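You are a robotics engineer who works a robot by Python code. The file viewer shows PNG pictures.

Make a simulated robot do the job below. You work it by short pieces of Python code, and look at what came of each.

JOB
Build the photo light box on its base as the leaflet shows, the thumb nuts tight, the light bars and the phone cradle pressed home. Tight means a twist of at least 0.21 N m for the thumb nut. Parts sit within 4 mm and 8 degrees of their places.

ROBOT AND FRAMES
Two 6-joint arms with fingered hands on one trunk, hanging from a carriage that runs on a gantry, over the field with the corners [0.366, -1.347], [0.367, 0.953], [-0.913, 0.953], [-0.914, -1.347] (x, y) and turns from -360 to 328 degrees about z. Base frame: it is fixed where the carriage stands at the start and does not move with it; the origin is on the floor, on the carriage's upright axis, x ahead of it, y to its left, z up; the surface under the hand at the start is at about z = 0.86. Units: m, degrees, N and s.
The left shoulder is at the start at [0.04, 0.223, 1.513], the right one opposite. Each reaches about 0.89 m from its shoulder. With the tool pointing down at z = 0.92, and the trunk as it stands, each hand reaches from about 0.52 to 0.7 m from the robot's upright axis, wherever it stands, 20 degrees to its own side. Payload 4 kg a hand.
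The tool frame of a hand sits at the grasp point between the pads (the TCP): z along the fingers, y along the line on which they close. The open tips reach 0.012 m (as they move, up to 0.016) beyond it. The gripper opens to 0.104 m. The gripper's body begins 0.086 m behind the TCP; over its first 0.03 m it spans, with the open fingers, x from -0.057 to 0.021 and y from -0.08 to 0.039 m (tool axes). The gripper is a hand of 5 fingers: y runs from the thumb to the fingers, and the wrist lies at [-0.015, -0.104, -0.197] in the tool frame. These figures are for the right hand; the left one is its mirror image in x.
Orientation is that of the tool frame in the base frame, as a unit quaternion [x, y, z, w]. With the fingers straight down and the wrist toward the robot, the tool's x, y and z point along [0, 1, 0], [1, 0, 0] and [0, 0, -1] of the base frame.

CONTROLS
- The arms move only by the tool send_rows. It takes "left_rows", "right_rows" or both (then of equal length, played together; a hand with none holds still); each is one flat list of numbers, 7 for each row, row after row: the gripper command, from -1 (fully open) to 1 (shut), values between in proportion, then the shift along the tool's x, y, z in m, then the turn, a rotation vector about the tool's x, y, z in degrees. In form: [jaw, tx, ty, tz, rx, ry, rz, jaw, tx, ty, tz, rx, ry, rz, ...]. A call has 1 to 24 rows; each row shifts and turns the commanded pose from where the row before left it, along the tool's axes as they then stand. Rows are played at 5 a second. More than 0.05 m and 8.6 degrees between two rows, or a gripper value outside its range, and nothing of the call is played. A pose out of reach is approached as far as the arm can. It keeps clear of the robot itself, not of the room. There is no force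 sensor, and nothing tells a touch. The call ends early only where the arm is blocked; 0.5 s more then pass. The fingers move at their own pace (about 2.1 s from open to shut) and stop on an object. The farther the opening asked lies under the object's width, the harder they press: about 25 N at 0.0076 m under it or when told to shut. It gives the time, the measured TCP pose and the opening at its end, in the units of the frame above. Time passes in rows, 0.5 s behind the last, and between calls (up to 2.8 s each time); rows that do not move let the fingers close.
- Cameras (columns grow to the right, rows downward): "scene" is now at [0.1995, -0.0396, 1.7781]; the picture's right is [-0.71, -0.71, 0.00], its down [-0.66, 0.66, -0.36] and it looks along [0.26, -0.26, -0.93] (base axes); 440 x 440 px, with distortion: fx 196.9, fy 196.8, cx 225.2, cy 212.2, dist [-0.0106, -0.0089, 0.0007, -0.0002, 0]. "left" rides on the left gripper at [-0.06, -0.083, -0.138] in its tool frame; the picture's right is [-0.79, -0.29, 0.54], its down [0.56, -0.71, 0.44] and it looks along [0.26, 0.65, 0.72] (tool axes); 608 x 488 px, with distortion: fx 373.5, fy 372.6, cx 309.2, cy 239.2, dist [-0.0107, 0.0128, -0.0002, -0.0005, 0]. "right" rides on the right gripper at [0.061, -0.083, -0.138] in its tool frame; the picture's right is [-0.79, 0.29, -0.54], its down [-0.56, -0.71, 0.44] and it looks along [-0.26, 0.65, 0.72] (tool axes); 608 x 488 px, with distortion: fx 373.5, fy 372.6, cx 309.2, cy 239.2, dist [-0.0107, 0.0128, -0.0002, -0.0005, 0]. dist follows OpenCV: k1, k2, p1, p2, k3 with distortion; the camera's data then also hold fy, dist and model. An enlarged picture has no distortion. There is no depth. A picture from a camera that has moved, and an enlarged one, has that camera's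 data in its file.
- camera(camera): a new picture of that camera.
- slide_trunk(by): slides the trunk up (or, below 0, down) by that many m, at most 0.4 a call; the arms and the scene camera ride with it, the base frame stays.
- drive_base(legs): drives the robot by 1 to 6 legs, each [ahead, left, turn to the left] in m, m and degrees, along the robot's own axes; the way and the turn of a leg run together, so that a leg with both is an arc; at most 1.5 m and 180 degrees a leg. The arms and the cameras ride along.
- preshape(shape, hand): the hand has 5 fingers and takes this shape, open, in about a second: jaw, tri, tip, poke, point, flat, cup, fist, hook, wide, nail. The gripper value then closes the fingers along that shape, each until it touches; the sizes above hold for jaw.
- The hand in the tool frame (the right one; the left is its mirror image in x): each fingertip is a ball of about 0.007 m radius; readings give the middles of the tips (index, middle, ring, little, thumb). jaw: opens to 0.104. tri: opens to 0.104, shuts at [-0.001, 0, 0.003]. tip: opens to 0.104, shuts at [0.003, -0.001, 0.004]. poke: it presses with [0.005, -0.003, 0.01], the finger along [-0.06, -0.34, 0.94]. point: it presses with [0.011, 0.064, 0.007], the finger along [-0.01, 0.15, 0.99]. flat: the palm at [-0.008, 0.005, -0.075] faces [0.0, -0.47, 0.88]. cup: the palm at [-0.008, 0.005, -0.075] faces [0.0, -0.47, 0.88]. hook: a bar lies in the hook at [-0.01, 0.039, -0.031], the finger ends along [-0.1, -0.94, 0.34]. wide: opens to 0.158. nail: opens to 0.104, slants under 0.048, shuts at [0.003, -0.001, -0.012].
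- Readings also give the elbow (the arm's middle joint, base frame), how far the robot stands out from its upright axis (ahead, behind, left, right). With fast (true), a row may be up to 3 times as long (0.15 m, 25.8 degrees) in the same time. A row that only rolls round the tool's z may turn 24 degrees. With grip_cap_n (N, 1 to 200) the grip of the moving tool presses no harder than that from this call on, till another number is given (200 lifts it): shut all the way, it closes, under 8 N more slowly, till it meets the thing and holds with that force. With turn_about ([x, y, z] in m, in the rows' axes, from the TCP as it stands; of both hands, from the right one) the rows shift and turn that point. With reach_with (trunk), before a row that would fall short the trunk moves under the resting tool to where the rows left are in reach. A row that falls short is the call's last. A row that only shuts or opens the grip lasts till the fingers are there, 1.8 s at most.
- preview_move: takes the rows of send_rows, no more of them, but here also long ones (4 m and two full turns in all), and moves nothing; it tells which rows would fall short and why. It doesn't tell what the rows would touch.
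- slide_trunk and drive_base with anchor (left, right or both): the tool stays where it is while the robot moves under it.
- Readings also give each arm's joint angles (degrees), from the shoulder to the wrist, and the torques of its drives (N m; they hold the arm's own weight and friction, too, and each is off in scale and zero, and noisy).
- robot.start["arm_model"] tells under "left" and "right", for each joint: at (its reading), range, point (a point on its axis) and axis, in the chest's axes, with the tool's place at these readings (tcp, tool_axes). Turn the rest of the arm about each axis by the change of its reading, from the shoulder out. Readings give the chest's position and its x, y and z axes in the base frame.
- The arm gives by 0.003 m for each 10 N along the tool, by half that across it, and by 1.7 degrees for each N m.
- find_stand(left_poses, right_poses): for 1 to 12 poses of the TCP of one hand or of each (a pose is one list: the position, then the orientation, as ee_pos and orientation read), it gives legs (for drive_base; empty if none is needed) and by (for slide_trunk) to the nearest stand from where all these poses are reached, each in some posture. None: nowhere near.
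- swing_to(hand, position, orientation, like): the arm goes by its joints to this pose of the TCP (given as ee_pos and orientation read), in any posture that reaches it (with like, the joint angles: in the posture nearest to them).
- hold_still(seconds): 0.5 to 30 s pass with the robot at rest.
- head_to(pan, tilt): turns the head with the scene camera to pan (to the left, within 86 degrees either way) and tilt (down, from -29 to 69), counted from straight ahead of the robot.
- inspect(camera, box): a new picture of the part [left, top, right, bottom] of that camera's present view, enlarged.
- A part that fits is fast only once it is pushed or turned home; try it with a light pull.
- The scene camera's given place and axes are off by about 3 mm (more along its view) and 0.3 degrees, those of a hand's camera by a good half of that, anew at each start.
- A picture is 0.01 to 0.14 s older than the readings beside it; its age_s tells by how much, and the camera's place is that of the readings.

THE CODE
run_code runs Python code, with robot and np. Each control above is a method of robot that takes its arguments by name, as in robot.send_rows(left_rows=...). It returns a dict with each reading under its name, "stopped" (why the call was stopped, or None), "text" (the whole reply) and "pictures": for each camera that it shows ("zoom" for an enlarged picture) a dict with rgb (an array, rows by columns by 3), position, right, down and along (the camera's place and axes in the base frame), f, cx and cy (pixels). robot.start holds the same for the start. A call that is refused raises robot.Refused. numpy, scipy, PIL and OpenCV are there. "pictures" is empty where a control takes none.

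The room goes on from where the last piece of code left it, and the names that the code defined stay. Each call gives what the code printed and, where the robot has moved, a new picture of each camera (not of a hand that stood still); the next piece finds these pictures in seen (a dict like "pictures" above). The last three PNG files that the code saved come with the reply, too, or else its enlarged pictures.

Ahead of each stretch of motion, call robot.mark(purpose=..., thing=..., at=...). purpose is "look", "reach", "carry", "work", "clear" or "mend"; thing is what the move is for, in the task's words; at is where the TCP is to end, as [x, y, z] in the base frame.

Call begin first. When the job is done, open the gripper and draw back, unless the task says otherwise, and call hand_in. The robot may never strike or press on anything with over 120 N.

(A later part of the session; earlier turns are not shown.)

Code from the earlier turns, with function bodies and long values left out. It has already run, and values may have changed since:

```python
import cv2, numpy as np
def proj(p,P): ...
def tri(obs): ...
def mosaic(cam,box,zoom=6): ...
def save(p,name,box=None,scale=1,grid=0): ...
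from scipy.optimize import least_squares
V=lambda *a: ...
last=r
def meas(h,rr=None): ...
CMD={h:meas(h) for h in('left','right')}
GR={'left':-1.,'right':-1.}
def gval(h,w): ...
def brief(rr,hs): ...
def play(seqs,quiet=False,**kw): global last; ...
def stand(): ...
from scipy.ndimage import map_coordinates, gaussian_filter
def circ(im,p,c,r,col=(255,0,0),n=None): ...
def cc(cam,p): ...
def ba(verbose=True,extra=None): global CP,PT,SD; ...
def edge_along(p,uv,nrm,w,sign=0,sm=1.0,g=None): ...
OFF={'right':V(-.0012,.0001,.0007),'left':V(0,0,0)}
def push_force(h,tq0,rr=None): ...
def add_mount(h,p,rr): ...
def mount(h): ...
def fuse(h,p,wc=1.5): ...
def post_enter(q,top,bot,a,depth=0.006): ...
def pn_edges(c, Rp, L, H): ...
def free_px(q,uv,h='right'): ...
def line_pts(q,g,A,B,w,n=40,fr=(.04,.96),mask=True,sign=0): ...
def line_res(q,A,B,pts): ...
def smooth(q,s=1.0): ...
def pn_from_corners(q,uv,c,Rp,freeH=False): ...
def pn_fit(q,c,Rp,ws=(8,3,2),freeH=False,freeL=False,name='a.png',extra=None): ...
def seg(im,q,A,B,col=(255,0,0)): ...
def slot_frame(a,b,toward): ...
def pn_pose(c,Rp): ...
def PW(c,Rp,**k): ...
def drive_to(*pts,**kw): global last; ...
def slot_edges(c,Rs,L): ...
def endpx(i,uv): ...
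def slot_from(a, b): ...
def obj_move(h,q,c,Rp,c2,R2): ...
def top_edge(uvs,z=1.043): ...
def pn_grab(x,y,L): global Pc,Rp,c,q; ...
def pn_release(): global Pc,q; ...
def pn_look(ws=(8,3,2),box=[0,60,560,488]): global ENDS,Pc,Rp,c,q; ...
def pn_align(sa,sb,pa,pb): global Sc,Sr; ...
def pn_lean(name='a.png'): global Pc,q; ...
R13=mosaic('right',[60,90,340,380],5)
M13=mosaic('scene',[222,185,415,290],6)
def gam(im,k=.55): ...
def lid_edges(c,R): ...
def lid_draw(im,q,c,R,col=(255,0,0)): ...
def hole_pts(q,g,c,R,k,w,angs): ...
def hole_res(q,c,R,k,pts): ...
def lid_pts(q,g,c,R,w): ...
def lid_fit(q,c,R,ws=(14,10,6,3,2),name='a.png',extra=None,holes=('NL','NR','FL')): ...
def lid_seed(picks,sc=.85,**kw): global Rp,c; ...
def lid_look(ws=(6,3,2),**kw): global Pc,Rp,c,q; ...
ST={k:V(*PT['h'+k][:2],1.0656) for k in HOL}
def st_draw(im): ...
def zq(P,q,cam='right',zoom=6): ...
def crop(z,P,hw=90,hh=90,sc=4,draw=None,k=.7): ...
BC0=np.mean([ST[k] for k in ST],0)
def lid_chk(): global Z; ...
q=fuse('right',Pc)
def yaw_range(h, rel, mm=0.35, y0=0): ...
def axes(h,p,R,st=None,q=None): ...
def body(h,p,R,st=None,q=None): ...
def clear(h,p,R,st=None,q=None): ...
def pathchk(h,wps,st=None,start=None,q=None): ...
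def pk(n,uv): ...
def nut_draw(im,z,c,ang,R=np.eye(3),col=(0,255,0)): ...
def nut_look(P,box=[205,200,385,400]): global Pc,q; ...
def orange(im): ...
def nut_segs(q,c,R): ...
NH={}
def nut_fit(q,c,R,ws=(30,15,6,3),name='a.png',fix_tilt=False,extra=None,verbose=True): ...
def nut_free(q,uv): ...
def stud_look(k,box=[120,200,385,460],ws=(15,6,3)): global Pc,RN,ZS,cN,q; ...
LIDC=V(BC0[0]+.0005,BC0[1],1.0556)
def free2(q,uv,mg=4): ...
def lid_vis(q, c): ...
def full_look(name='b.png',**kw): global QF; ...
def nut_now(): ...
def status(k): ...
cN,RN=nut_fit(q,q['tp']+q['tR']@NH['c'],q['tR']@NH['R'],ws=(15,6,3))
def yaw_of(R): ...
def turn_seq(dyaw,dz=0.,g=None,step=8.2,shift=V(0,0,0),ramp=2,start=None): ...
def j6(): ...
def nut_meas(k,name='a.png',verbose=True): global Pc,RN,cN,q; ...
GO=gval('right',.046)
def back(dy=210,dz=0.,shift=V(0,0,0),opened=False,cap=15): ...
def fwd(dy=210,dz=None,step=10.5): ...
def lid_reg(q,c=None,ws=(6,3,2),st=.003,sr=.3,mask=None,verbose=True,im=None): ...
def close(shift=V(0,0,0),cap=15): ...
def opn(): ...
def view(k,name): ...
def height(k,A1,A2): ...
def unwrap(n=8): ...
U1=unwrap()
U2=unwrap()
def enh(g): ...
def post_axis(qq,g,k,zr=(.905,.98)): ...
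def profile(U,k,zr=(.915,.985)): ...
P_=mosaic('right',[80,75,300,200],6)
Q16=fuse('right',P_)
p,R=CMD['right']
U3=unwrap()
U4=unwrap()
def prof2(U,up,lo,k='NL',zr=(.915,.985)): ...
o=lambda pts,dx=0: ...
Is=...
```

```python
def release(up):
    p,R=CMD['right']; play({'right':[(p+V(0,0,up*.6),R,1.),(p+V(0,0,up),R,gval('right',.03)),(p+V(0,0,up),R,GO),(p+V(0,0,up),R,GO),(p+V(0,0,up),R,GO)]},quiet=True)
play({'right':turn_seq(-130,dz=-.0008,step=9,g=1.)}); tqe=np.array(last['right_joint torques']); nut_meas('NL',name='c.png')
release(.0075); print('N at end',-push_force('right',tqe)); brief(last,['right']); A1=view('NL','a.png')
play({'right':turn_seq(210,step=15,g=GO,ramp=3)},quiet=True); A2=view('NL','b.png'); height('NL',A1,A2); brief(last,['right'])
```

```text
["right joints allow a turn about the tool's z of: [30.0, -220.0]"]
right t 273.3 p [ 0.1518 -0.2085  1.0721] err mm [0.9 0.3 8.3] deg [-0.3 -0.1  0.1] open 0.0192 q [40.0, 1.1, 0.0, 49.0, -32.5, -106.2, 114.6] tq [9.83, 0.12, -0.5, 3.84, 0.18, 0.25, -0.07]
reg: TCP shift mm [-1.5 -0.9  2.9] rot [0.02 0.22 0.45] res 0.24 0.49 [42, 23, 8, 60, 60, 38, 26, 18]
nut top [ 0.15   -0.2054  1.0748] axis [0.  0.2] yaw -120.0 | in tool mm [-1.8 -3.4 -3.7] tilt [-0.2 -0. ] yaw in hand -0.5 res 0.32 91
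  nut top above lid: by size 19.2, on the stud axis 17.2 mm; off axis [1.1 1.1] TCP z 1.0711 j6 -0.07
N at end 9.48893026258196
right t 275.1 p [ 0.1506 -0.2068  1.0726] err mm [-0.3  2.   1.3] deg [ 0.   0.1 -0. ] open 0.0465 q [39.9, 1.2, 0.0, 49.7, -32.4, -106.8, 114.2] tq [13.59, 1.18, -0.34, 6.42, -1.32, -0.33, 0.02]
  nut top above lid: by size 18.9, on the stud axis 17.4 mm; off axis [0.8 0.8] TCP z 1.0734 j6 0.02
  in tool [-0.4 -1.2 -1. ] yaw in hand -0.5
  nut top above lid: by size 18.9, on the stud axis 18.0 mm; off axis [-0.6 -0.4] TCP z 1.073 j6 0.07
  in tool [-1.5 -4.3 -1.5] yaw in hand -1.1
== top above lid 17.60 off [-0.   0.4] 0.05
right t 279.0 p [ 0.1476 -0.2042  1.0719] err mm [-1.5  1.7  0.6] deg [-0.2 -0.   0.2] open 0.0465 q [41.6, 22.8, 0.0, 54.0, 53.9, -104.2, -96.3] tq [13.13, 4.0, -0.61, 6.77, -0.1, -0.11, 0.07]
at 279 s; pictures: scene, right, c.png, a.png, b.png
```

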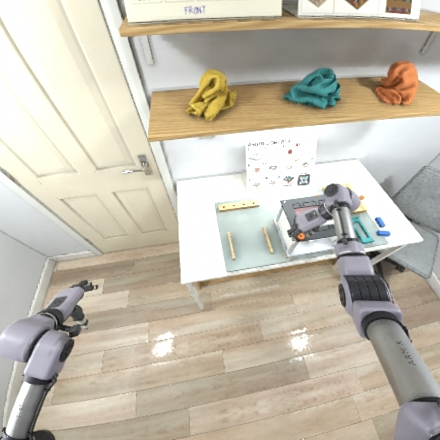

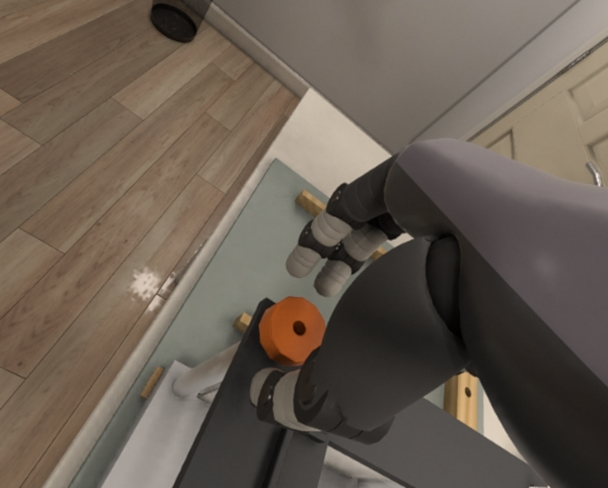

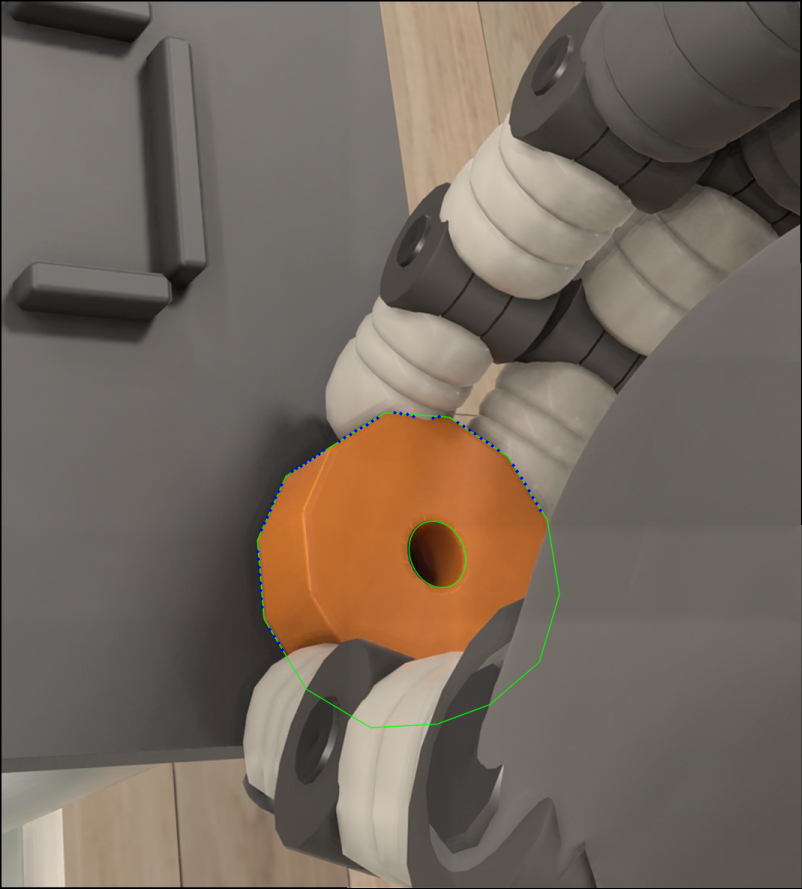

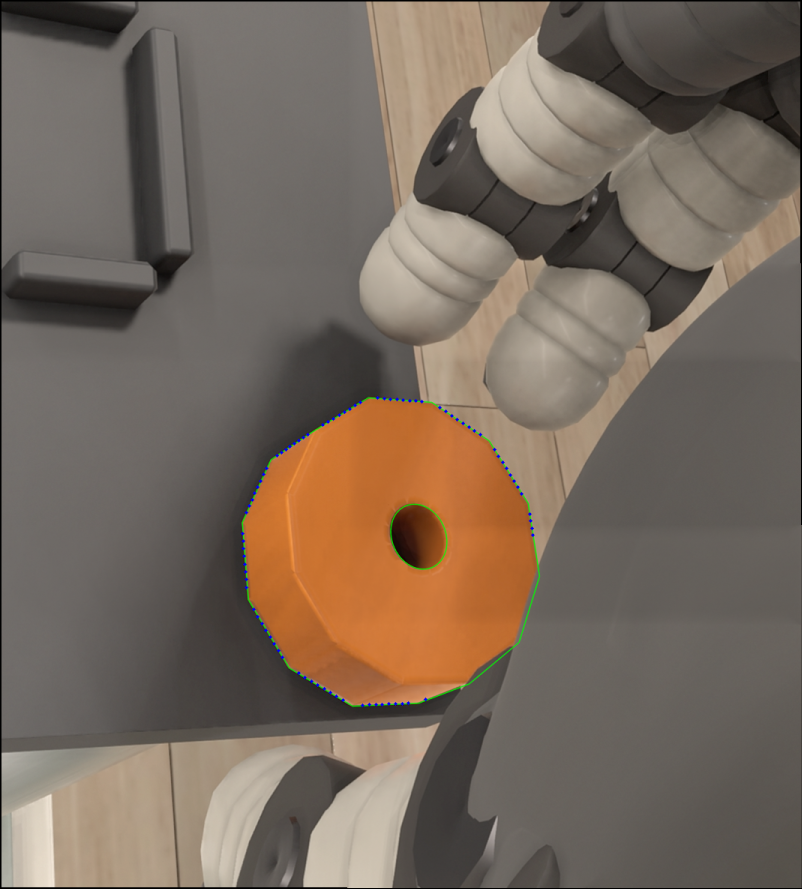

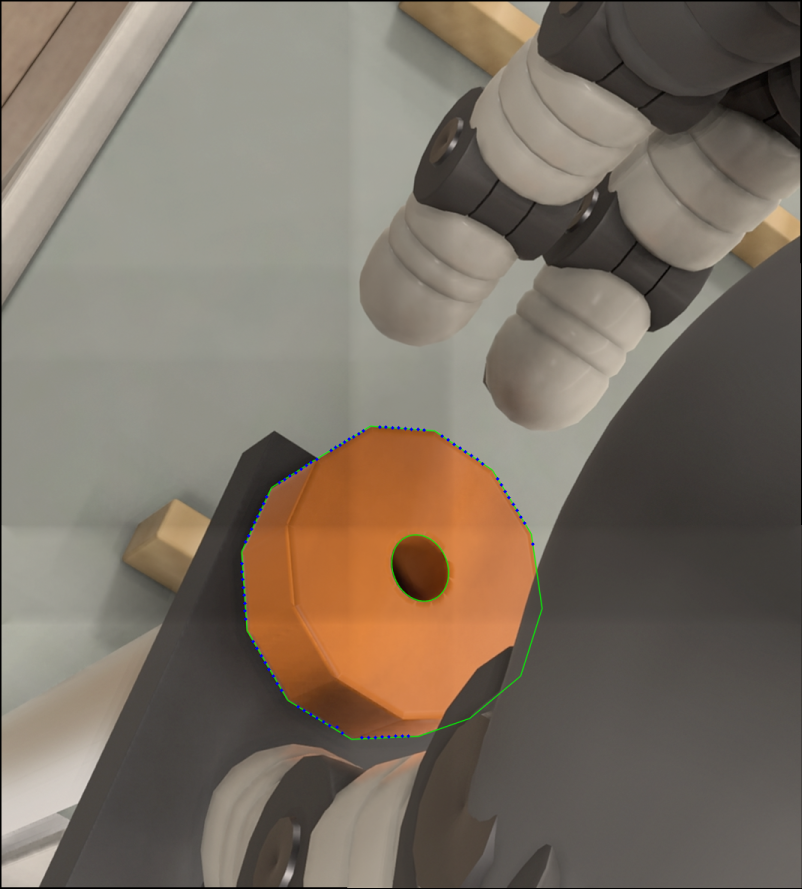

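```python
PUSH=.006
def stroke(k,shift=V(0,0,0),segs=(210,),push=None,stop=.2,pitch=.0011,names=('a.png','b.png')):
    global A1,A2
    push=PUSH if push is None else push
    close(shift,cap=25); done=0
    for i,a in enumerate(segs):
        s=turn_seq(-a,dz=-a/360*pitch,step=10.5,g=1.,start=(CMD['right'][0]-V(0,0,push if i==0 else 0),CMD['right'][1]))
        if i==0: p,R=CMD['right']; s=[(p-V(0,0,push*.5),R,1.)]+s
        play({'right':s},quiet=True); done+=a
        print('  turned',done,'err z %.1f'%((meas('right')[0]-CMD['right'][0])[2]*1000),'tq',last['right_joint torques'])
        if j6()>stop: print('TWIST UP'); return None
    release(push); A1=view(k,names[0])
    play({'right':turn_seq(done,step=15,g=GO,ramp=3)},quiet=True); A2=view(k,names[1]); return height(k,A1,A2)
h=stroke('NL',V(0,-.0012,0))
h=stroke('NL')
```

```text
turned 210 err z 5.5 tq [11.05, 0.6, 0.01, 4.28, -0.16, 0.09, -0.05]
  nut top above lid: by size 18.2, on the stud axis 16.7 mm; off axis [1.1 0.2] TCP z 1.0731 j6 -0.01
  in tool [-0.3 -1.9 -0.8] yaw in hand -0.8
  nut top above lid: by size 18.2, on the stud axis 17.1 mm; off axis [-0.2 -0.9] TCP z 1.0728 j6 -0.03
  in tool [-2.8 -4.2 -1.1] yaw in hand -0.6
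== top above lid 17.01 off [ 0.4 -0.2] 0.07
  turned 210 err z 6.2 tq [11.29, 0.77, -0.52, 4.22, -0.11, -0.18, -0.11]
  nut top above lid: by size 17.7, on the stud axis 16.1 mm; off axis [0.9 0.8] TCP z 1.0735 j6 0.04
  in tool [-0.1 -1.5  0.2] yaw in hand -1.3
  nut top above lid: by size 17.8, on the stud axis 17.0 mm; off axis [-0.4 -0.4] TCP z 1.0735 j6 0.07
  in tool [-1.7 -5.6  0.1] yaw in hand -1.2
== top above lid 16.47 off [0.2 0.4] 0.07
at 304 s; pictures: scene, a.png, b.png
```

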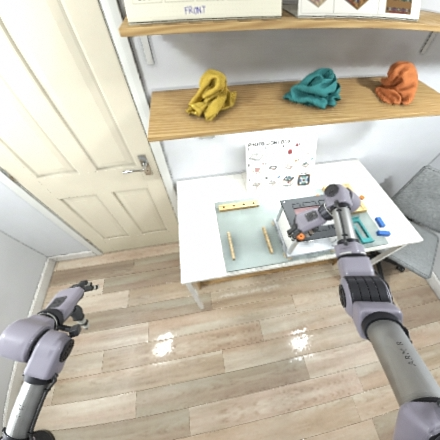

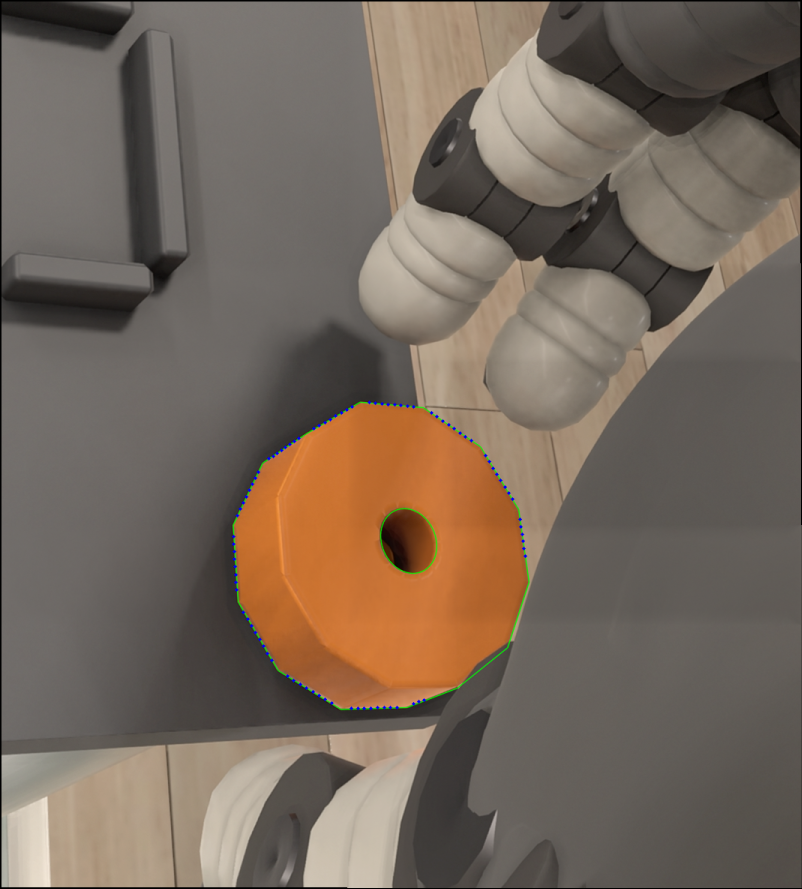

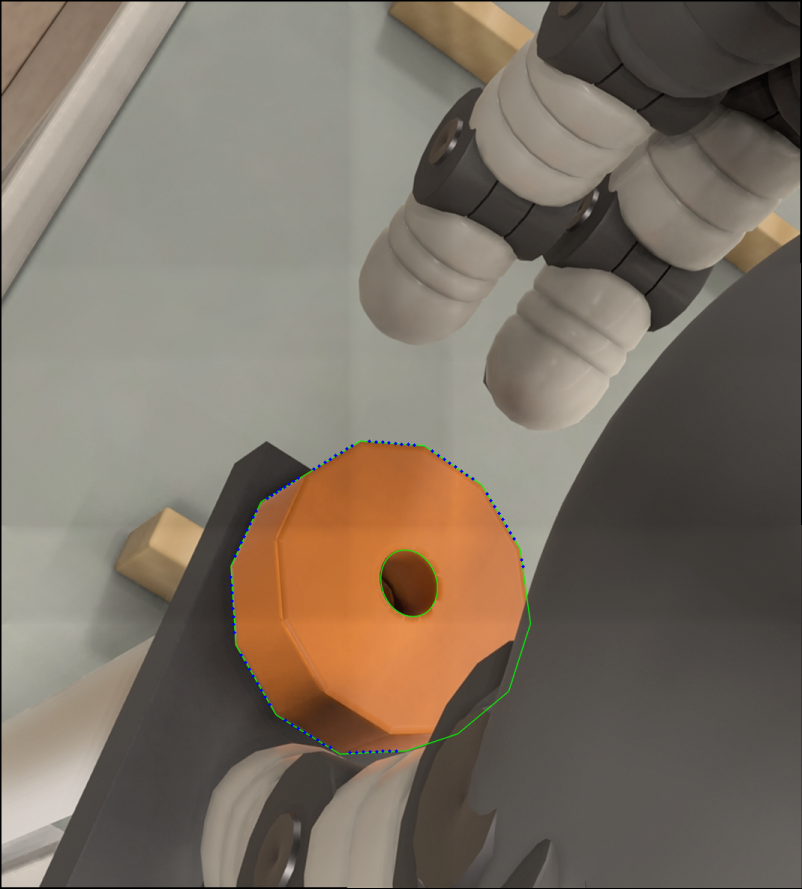

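```python
brief(last,['right']); print(CMD['right'][0],stand(),OFF, QF['tp'], last['text'][-600:])
print(robot.preview_move(right_rows=[GO,0,0,0,0,0,0])['text'])
```

```text
right t 304.4 p [ 0.1479 -0.2018  1.0731] err mm [-1.2  5.3  3.1] deg [ 0.1 -0.1 -0. ] open 0.0462 q [41.2, 22.9, 0.0, 54.7, 54.5, -104.1, -95.7] tq [13.42, 4.45, 0.0, 6.11, -0.04, -0.2, 0.07]
[ 0.1491 -0.2071  1.07  ] [-0.4033  0.1779 -0.0172  1.5132] {'right': array([0., 0., 0.]), 'left': array([0., 0., 0.])} [ 0.1468 -0.2013  1.0735] 0265, -0.0082, -0.0563], [-0.0417, -0.01, -0.0618], [-0.0002, -0.0308, 0.0034]]
right_joint angles: [41.2, 22.9, 0.0, 54.7, 54.5, -104.1, -95.7]
right_joint torques: [13.42, 4.45, 0.0, 6.11, -0.04, -0.2, 0.07]
right_elbow: [-0.1309, -0.1799, 1.2925]
right joints allow a turn about the tool's z of: [240.0, -20.0]
trunk travel left (down, up): [-0.766, 0.034]
robot x, y, heading: [-0.4054, 0.181, 0.1]
stands out: [0.612, 0.094, 0.534, 0.536]
chest position: [-0.4033, 0.1779, 1.5132]
chest axes: [[1.0, -0.0003, 0.0001], [0.0003, 1.0, 0.0001], [-0.0001, -0.0001, 1.0]]
head pan, tilt: [-10.1, 55.0]
every row is in reach
right fingertips at the last pose, as now bent (base frame): [[0.14, -0.173, 1.069], [0.158, -0.173, 1.069], [0.174, -0.211, 1.129], [0.19, -0.213, 1.135], [0.148, -0.234, 1.07]]
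at 304 s; pictures: scene
```

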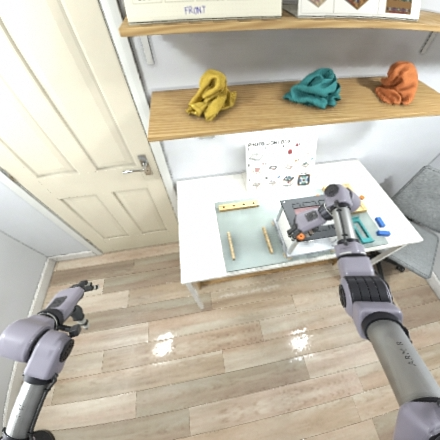

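```python
NT=V(-.002,-.0017,-.0007)
def centre():
    X,e=tri([A1,A2]); ds=[X-(A[0]['tp']+A[0]['tR']@NT) for A in(A1,A2)]; print('  hand should move by mm',[(d*1000).round(1) for d in ds])
    return (ds[0]+ds[1])/2
def aim(h='right'):
    t=robot.preview_move(**{h+'_rows':[GR[h],0,0,0,0,0,0]})['text']; P=np.array(eval(t.split('(base frame): ')[1].split('\n')[0])); T=np.array(last[h+'_fingertips'])
    return (P-T@CMD[h][1].T).mean(0)
print(aim(),centre())
```

```text
hand should move by mm [array([ 0.7, -1.5, -2.2]), array([ 0.2, -3.1, -2.1])]
[ 0.148  -0.2029  1.0731] [ 0.0005 -0.0023 -0.0021]
at 304 s; pictures: scene
```

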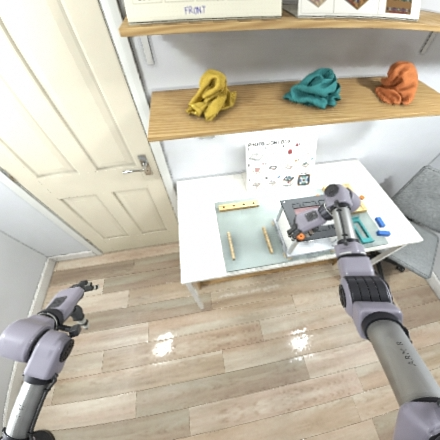

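```python
def rs(): CMD['right']=(aim(),CMD['right'][1])
rs(); h=stroke('NL',centre(),segs=(70,70,70),stop=.09)
if h: print(aim()-CMD['right'][0]); centre()
```

```text
hand should move by mm [array([ 0.7, -1.5, -2.2]), array([ 0.2, -3.1, -2.1])]
  turned 70 err z 4.5 tq [6.87, 4.4, -0.64, 3.85, -0.49, 0.22, -0.08]
  turned 140 err z 5.3 tq [7.84, 1.21, -0.18, 4.17, -0.49, 0.0, 0.04]
  turned 210 err z 4.1 tq [10.65, 1.2, -0.3, 4.37, -0.21, -0.1, 0.05]
  nut top above lid: by size 17.1, on the stud axis 15.6 mm; off axis [ 1.3 -0.2] TCP z 1.0713 j6 0.03
  in tool [-0.3 -1.9 -1.3] yaw in hand -1.6
  nut top above lid: by size 17.2, on the stud axis 15.7 mm; off axis [-0.1 -1.3] TCP z 1.0713 j6 0.09
  in tool [-1.6 -3.5 -1.5] yaw in hand -1.9
== top above lid 15.87 off [ 0.5 -0.5] 0.0
[-0.0001  0.0005  0.0008]
  hand should move by mm [array([ 0.8, -1. , -0.6]), array([ 0.2, -1.1, -0.5])]
at 319 s; pictures: scene, a.png, b.png
```

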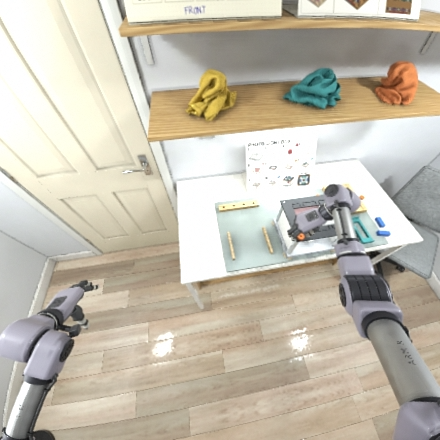

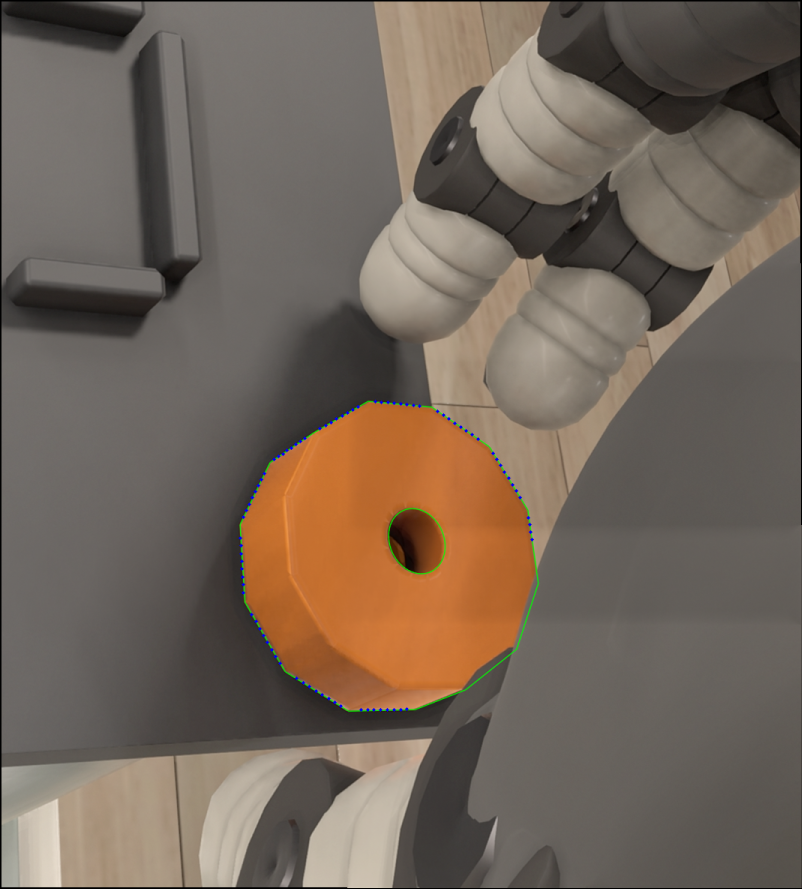

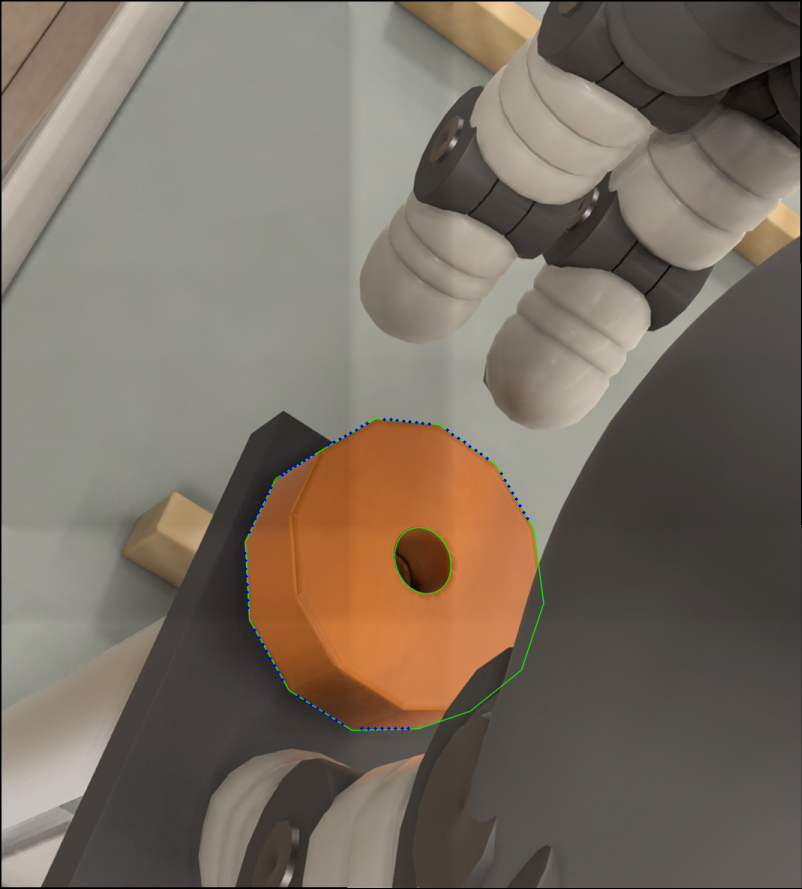

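```python
rs(); h=stroke('NL',centre(),segs=(70,70,70),stop=.13)
if h: print(aim()-CMD['right'][0]); centre()
else: nut_meas('NL')
```

```text
hand should move by mm [array([ 0.8, -1. , -0.6]), array([ 0.2, -1.1, -0.5])]
  turned 70 err z 3.8 tq [6.76, 4.14, -0.34, 4.3, -0.56, 0.33, -0.01]
  turned 140 err z 5.2 tq [7.94, 1.31, -0.35, 4.41, -0.44, -0.06, -0.04]
  turned 210 err z 5.4 tq [11.23, 0.36, -0.26, 4.39, -0.18, -0.03, -0.03]
  nut top above lid: by size 16.6, on the stud axis 15.4 mm; off axis [ 1.3 -0.8] TCP z 1.0708 j6 0.03
  in tool [-0.6 -2.2 -1.4] yaw in hand -1.9
  nut top above lid: by size 16.8, on the stud axis 14.1 mm; off axis [-0.3 -2.2] TCP z 1.0707 j6 0.03
  in tool [-1.6 -4.  -1.7] yaw in hand -1.3
== top above lid 15.16 off [ 0.4 -1.3] 0.04
[-0.0009  0.0003  0.0001]
  hand should move by mm [array([ 0.6, -0.7, -0.7]), array([ 0.3, -1.4, -0.6])]
at 333 s; pictures: scene, a.png, b.png
```

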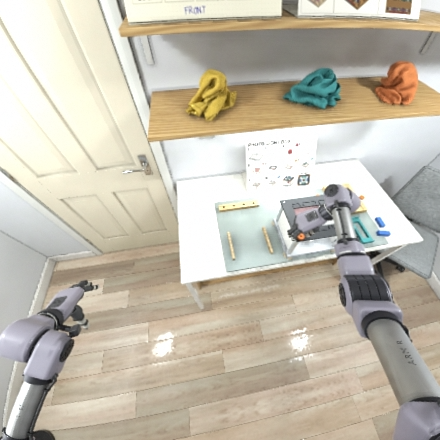

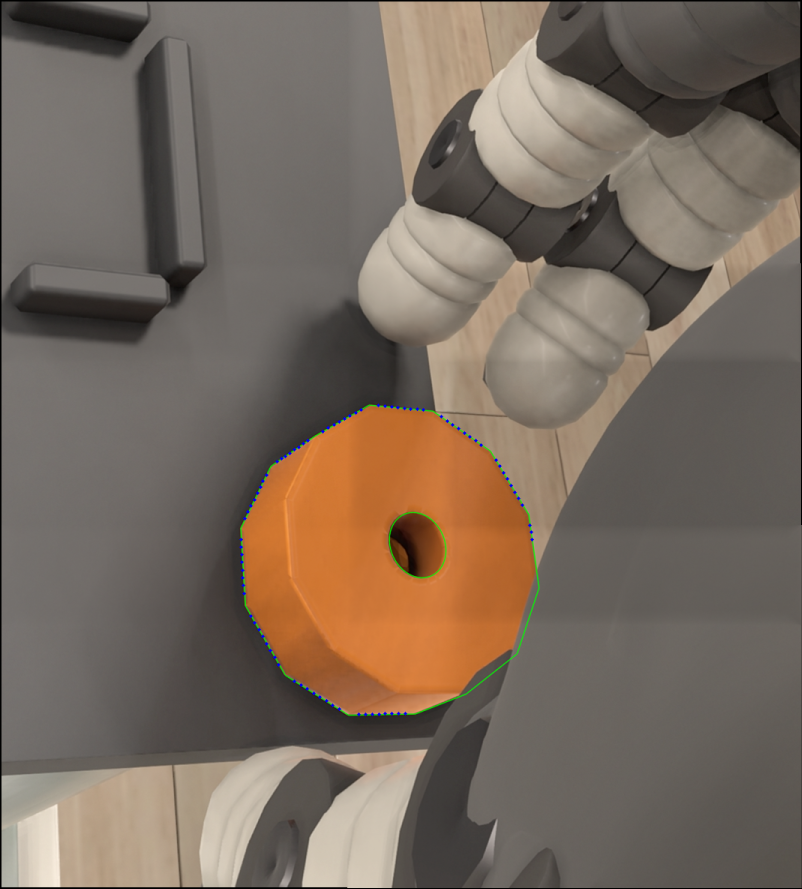

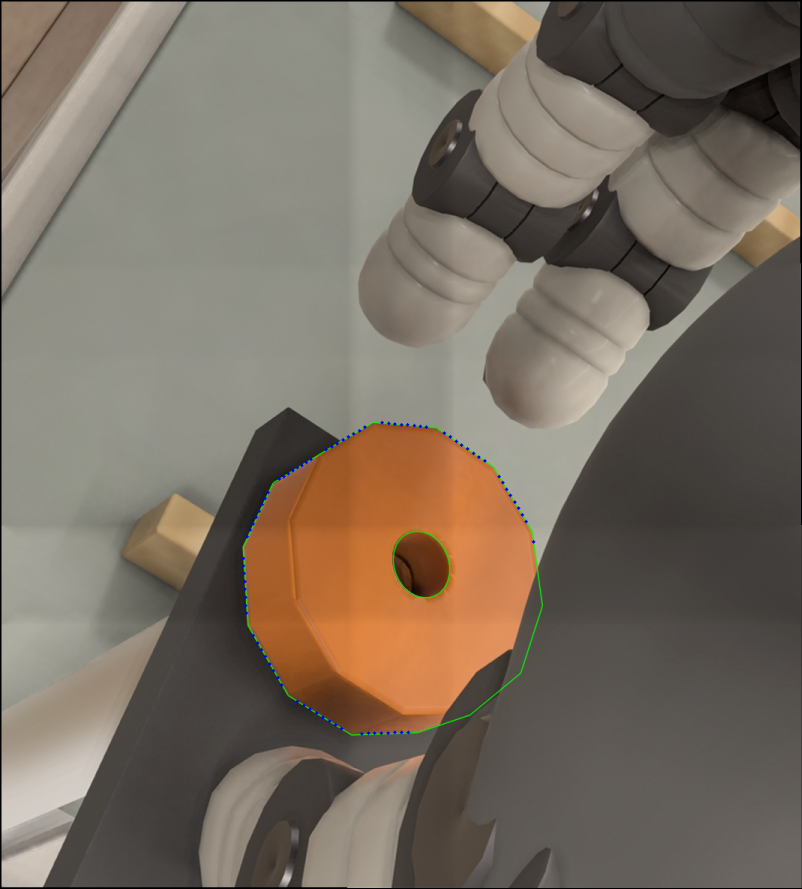

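```python
BORE=[]
def bore():
    ims=[]
    for i in range(4): z=zq(cN,q); ims.append(z['rgb'].astype(float))
    z['rgb']=np.mean(ims,0).astype(np.uint8); BORE.append(crop(z,cN,60,60,3,k=.45)['rgb']); save(np.hstack(BORE[-5:]),'c.png')
bore()
rs(); h=stroke('NL',centre()*V(1,1,0),segs=(52.5,52.5,52.5,52.5),stop=.13)
if h: print(aim()-CMD['right'][0]); centre()
else: nut_meas('NL')
bore()
```

```text
hand should move by mm [array([ 0.6, -0.7, -0.7]), array([ 0.3, -1.4, -0.6])]
  turned 52.5 err z 5.0 tq [7.63, 5.7, -0.38, 4.32, -0.65, 0.73, -0.02]
  turned 105.0 err z 5.7 tq [7.6, 3.3, -0.25, 4.31, -0.76, 0.25, 0.05]
  turned 157.5 err z 5.9 tq [9.05, 1.66, -0.45, 4.39, -0.82, 0.18, 0.18]
TWIST UP
reg: TCP shift mm [ 0.7 -0.2  2. ] rot [0.32 0.   1.61] res 0.25 0.5 [35, 55, 54, 41, 60, 60, 60, 48, 49]
nut top [ 0.1492 -0.2054  1.0729] axis [ 0.8 -1. ] yaw -58.6 | in tool mm [-2.4 -3.8 -4.1] tilt [0.7 1. ] yaw in hand 6.9 res 0.22 90
  nut top above lid: by size 17.3, on the stud axis 15.8 mm; off axis [0.4 1. ] TCP z 1.0689 j6 0.18
at 340 s; pictures: scene, right, a.png, c.png
```

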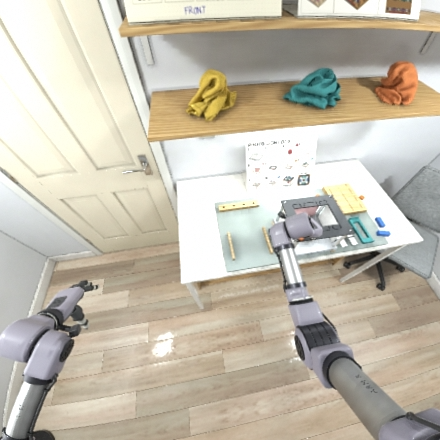

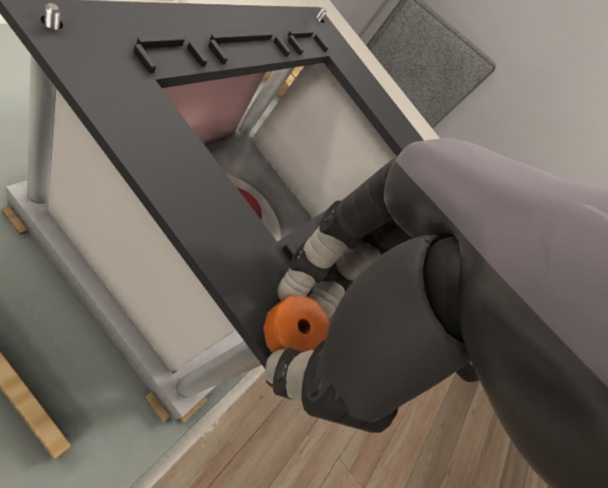

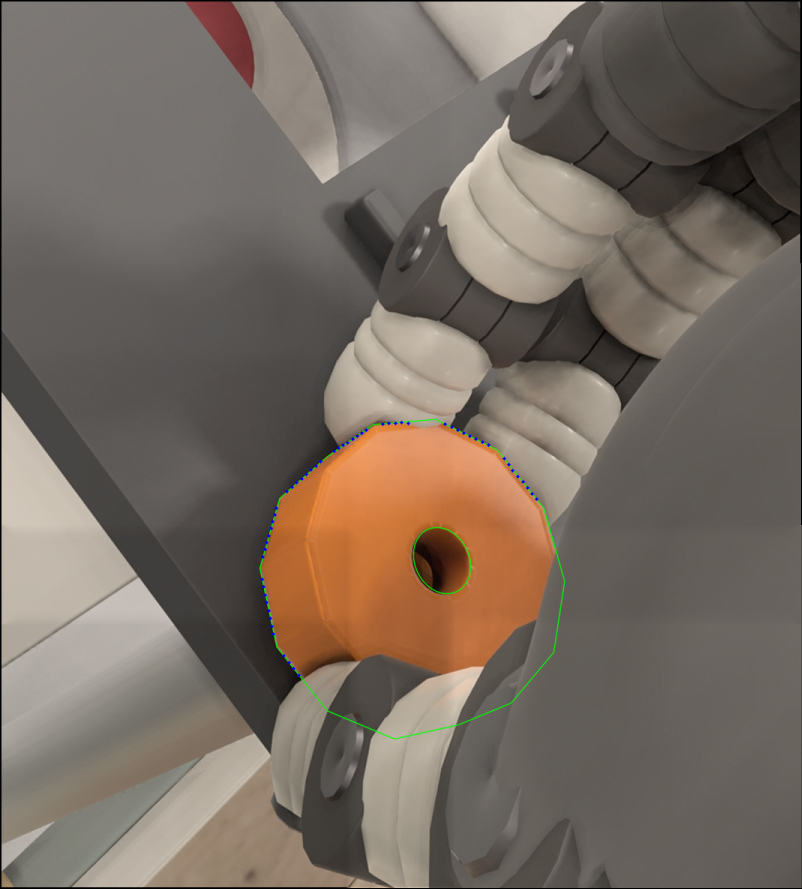

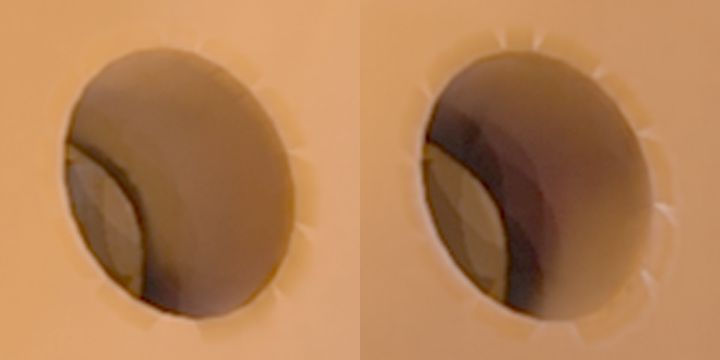

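```python
brief(last,['right'])
P_=mosaic('right',[0,0,608,488],3); qq=fuse('right',P_); im=gam(qq['rgb'],.7); lid_draw(im,qq,LIDC,np.eye(3))
def base_draw(im,qq):
    B0=V(BC0[0],BC0[1],.8982); C=[B0+V(a*.11,b*.13,0) for a,b in((1,1),(1,-1),(-1,-1),(-1,1),(1,1))]
    for A,B in zip(C[:-1],C[1:]): seg(im,qq,A,B,(0,255,0))
    for k,s in ST.items():
        if (s-qq['position'])@qq['along']>.04: circ(im,qq,s,.003,(0,255,0),n=V(0,0,1)); circ(im,qq,PT['h'+k],.008,(0,255,0),n=V(0,0,1))
base_draw(im,qq); save(im,'a.png',scale=.85)
m=cc('scene',mosaic('scene',[270,185,365,265],6)); im=m['rgb'].copy(); lid_draw(im,m,LIDC,np.eye(3)); base_draw(im,m); save(im,'b.png',scale=2)
```

```text
right t 340.2 p [ 0.1532 -0.2077  1.0694] err mm [1.8 0.5 5.9] deg [ 0.1 -0.3  0.5] open 0.0187 q [22.1, 2.7, 0.0, 78.3, -31.0, -84.4, 65.0] tq [9.05, 1.66, -0.45, 4.39, -0.82, 0.18, 0.18]
at 340 s; pictures: a.png, b.png
```

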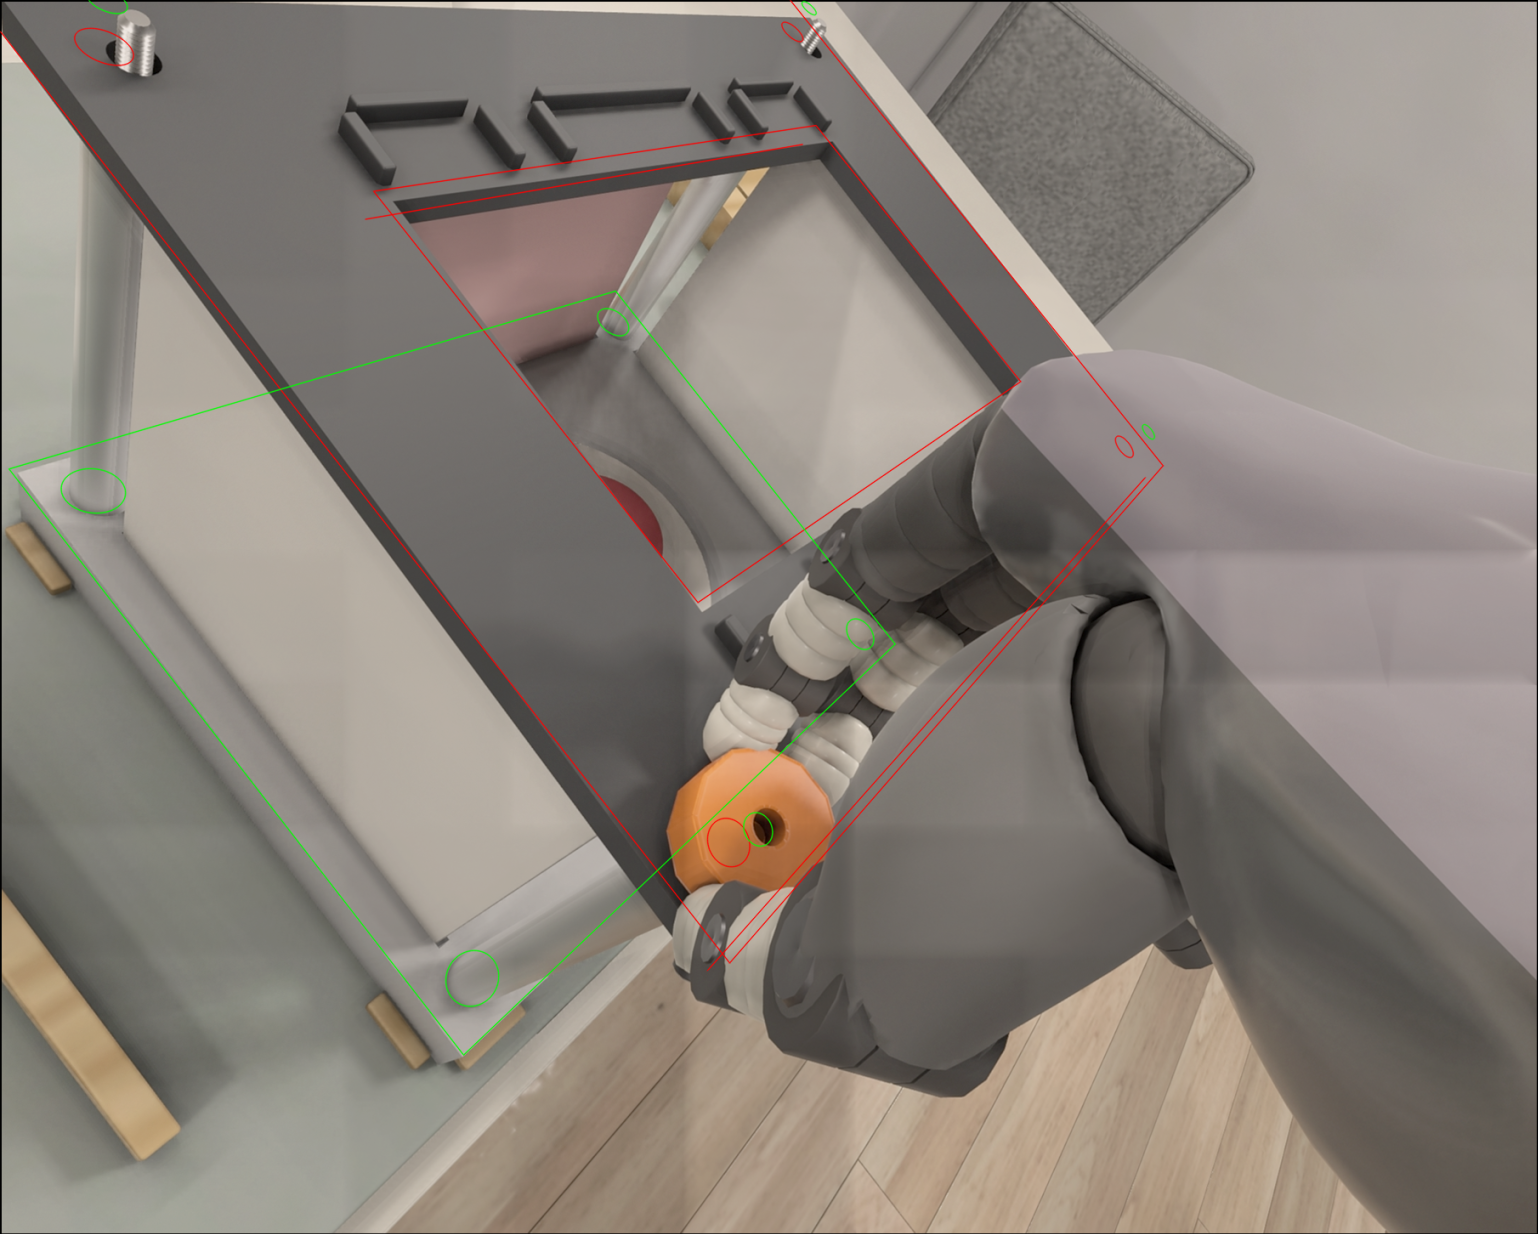

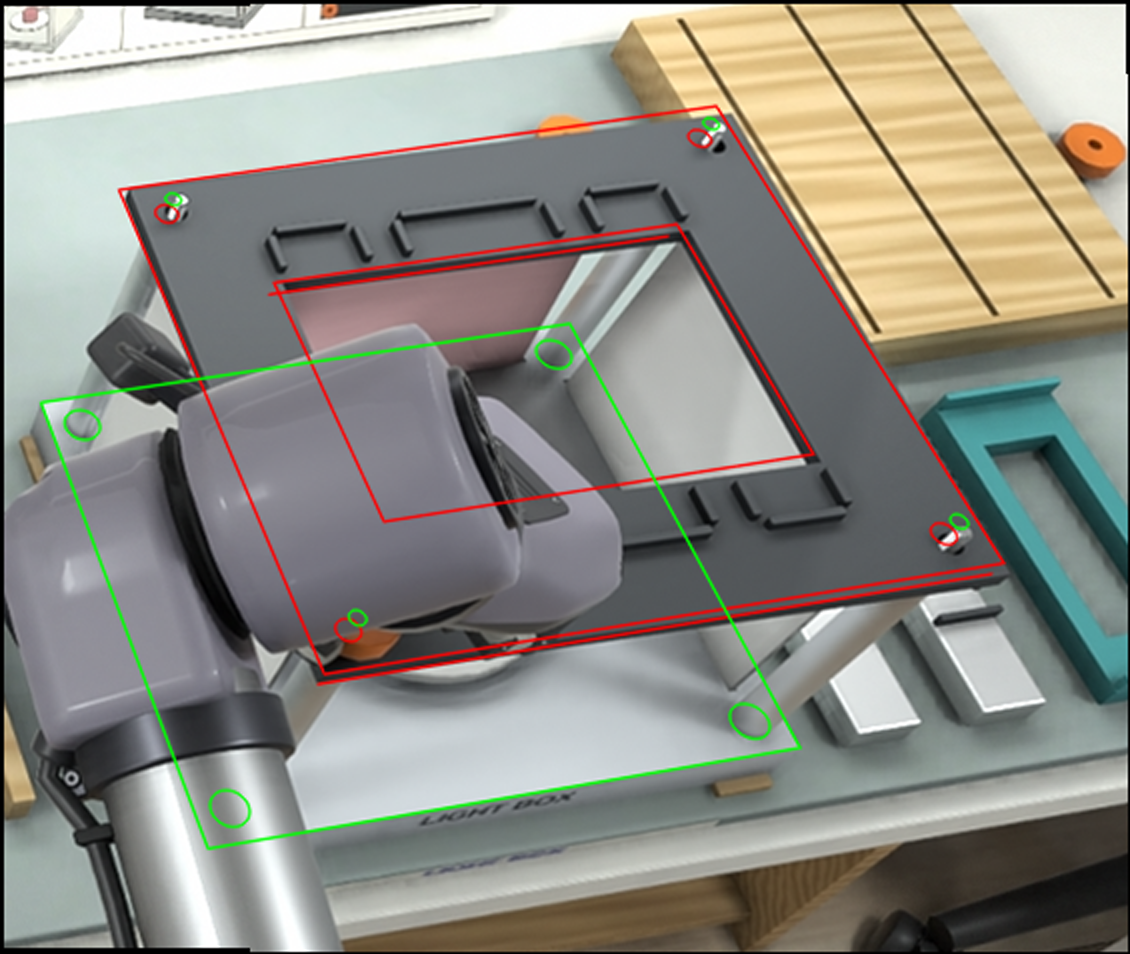

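```python
def tw(a,k):
    global q,cN,RN
    play({'right':turn_seq(-a,step=6,g=1.,ramp=1)},quiet=True); brief(last,['right'])
    P_=mosaic('right',[205,200,385,400],6); q=fuse('right',P_); cN,RN=nut_fit(q,q['tp']+q['tR']@NH['c'],q['tR']@NH['R'],ws=(25,12,6,3)); bore()
tw(15,'NL')
```

```text
right t 341.3 p [ 0.1523 -0.2094  1.068 ] err mm [ 1.2 -0.8  4.5] deg [ 0.2 -0.2  0.6] open 0.0187 q [26.3, 1.5, 0.0, 71.4, -35.0, -90.8, 78.6] tq [9.51, 0.85, -0.6, 4.45, -0.55, 0.2, 0.29]
nut top [ 0.1486 -0.205   1.0703] axis [ 0.6 -0.8] yaw -76.1 | in tool mm [-2.1 -3.9 -4. ] tilt [0.7 0.8] yaw in hand 6.0 res 0.25 88
at 341 s; pictures: scene, right, a.png, c.png
```

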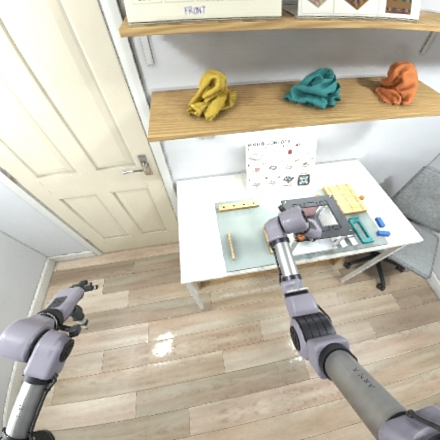

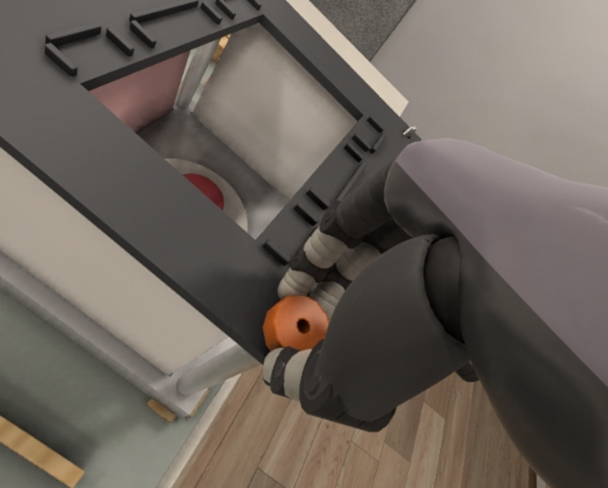

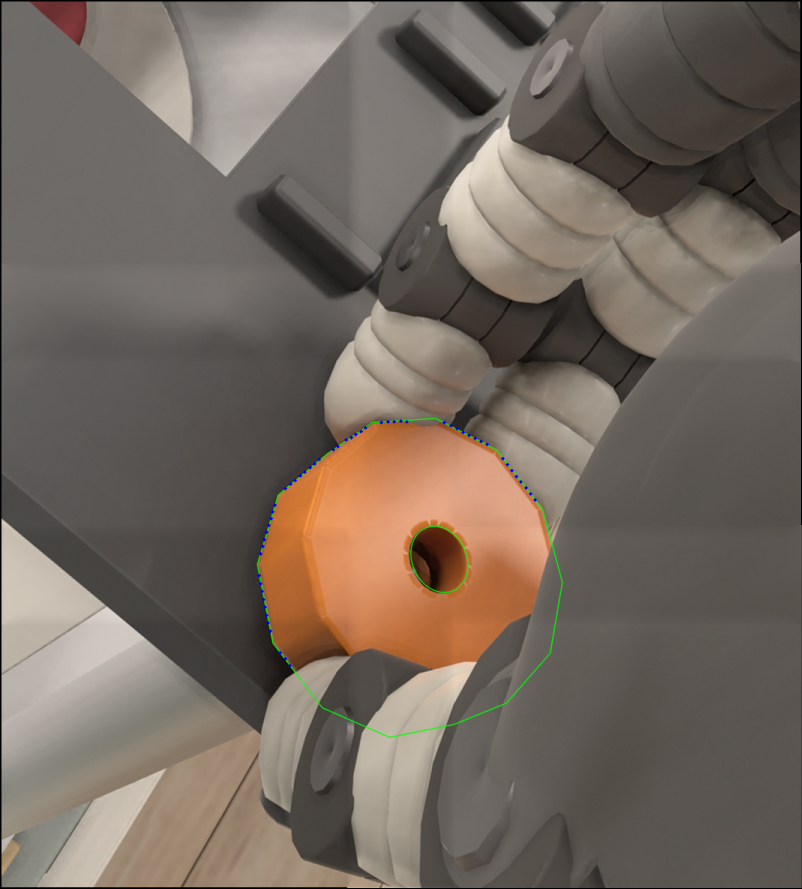

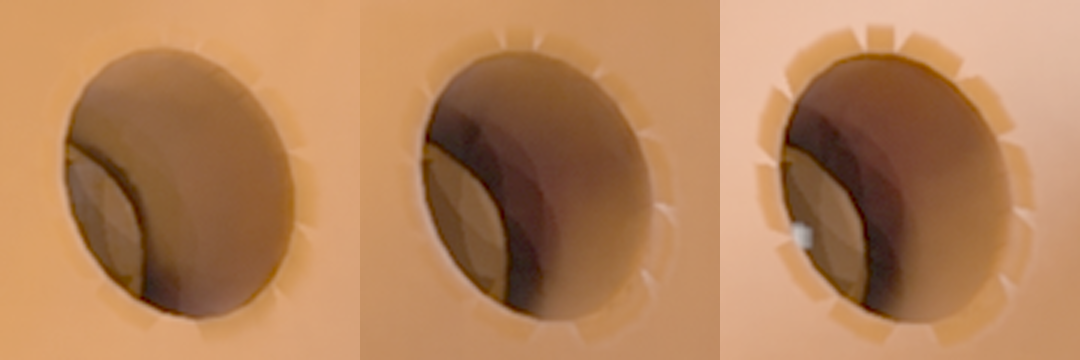

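```python
tw(25,'NL')
```

```text
right t 343.0 p [ 0.1528 -0.2103  1.0688] err mm [ 2.2 -1.2  5.3] deg [0.  0.1 0.5] open 0.0184 q [35.2, 1.0, 0.0, 56.5, -35.3, -101.3, 102.1] tq [9.77, 0.81, -0.41, 4.68, -0.69, -0.67, 0.13]
nut top [ 0.1492 -0.204   1.0707] axis [-0.3 -0.5] yaw -96.7 | in tool mm [-4.  -4.2 -4.3] tilt [-0.2  0.6] yaw in hand 10.6 res 0.36 79
at 343 s; pictures: scene, right, a.png, c.png
```

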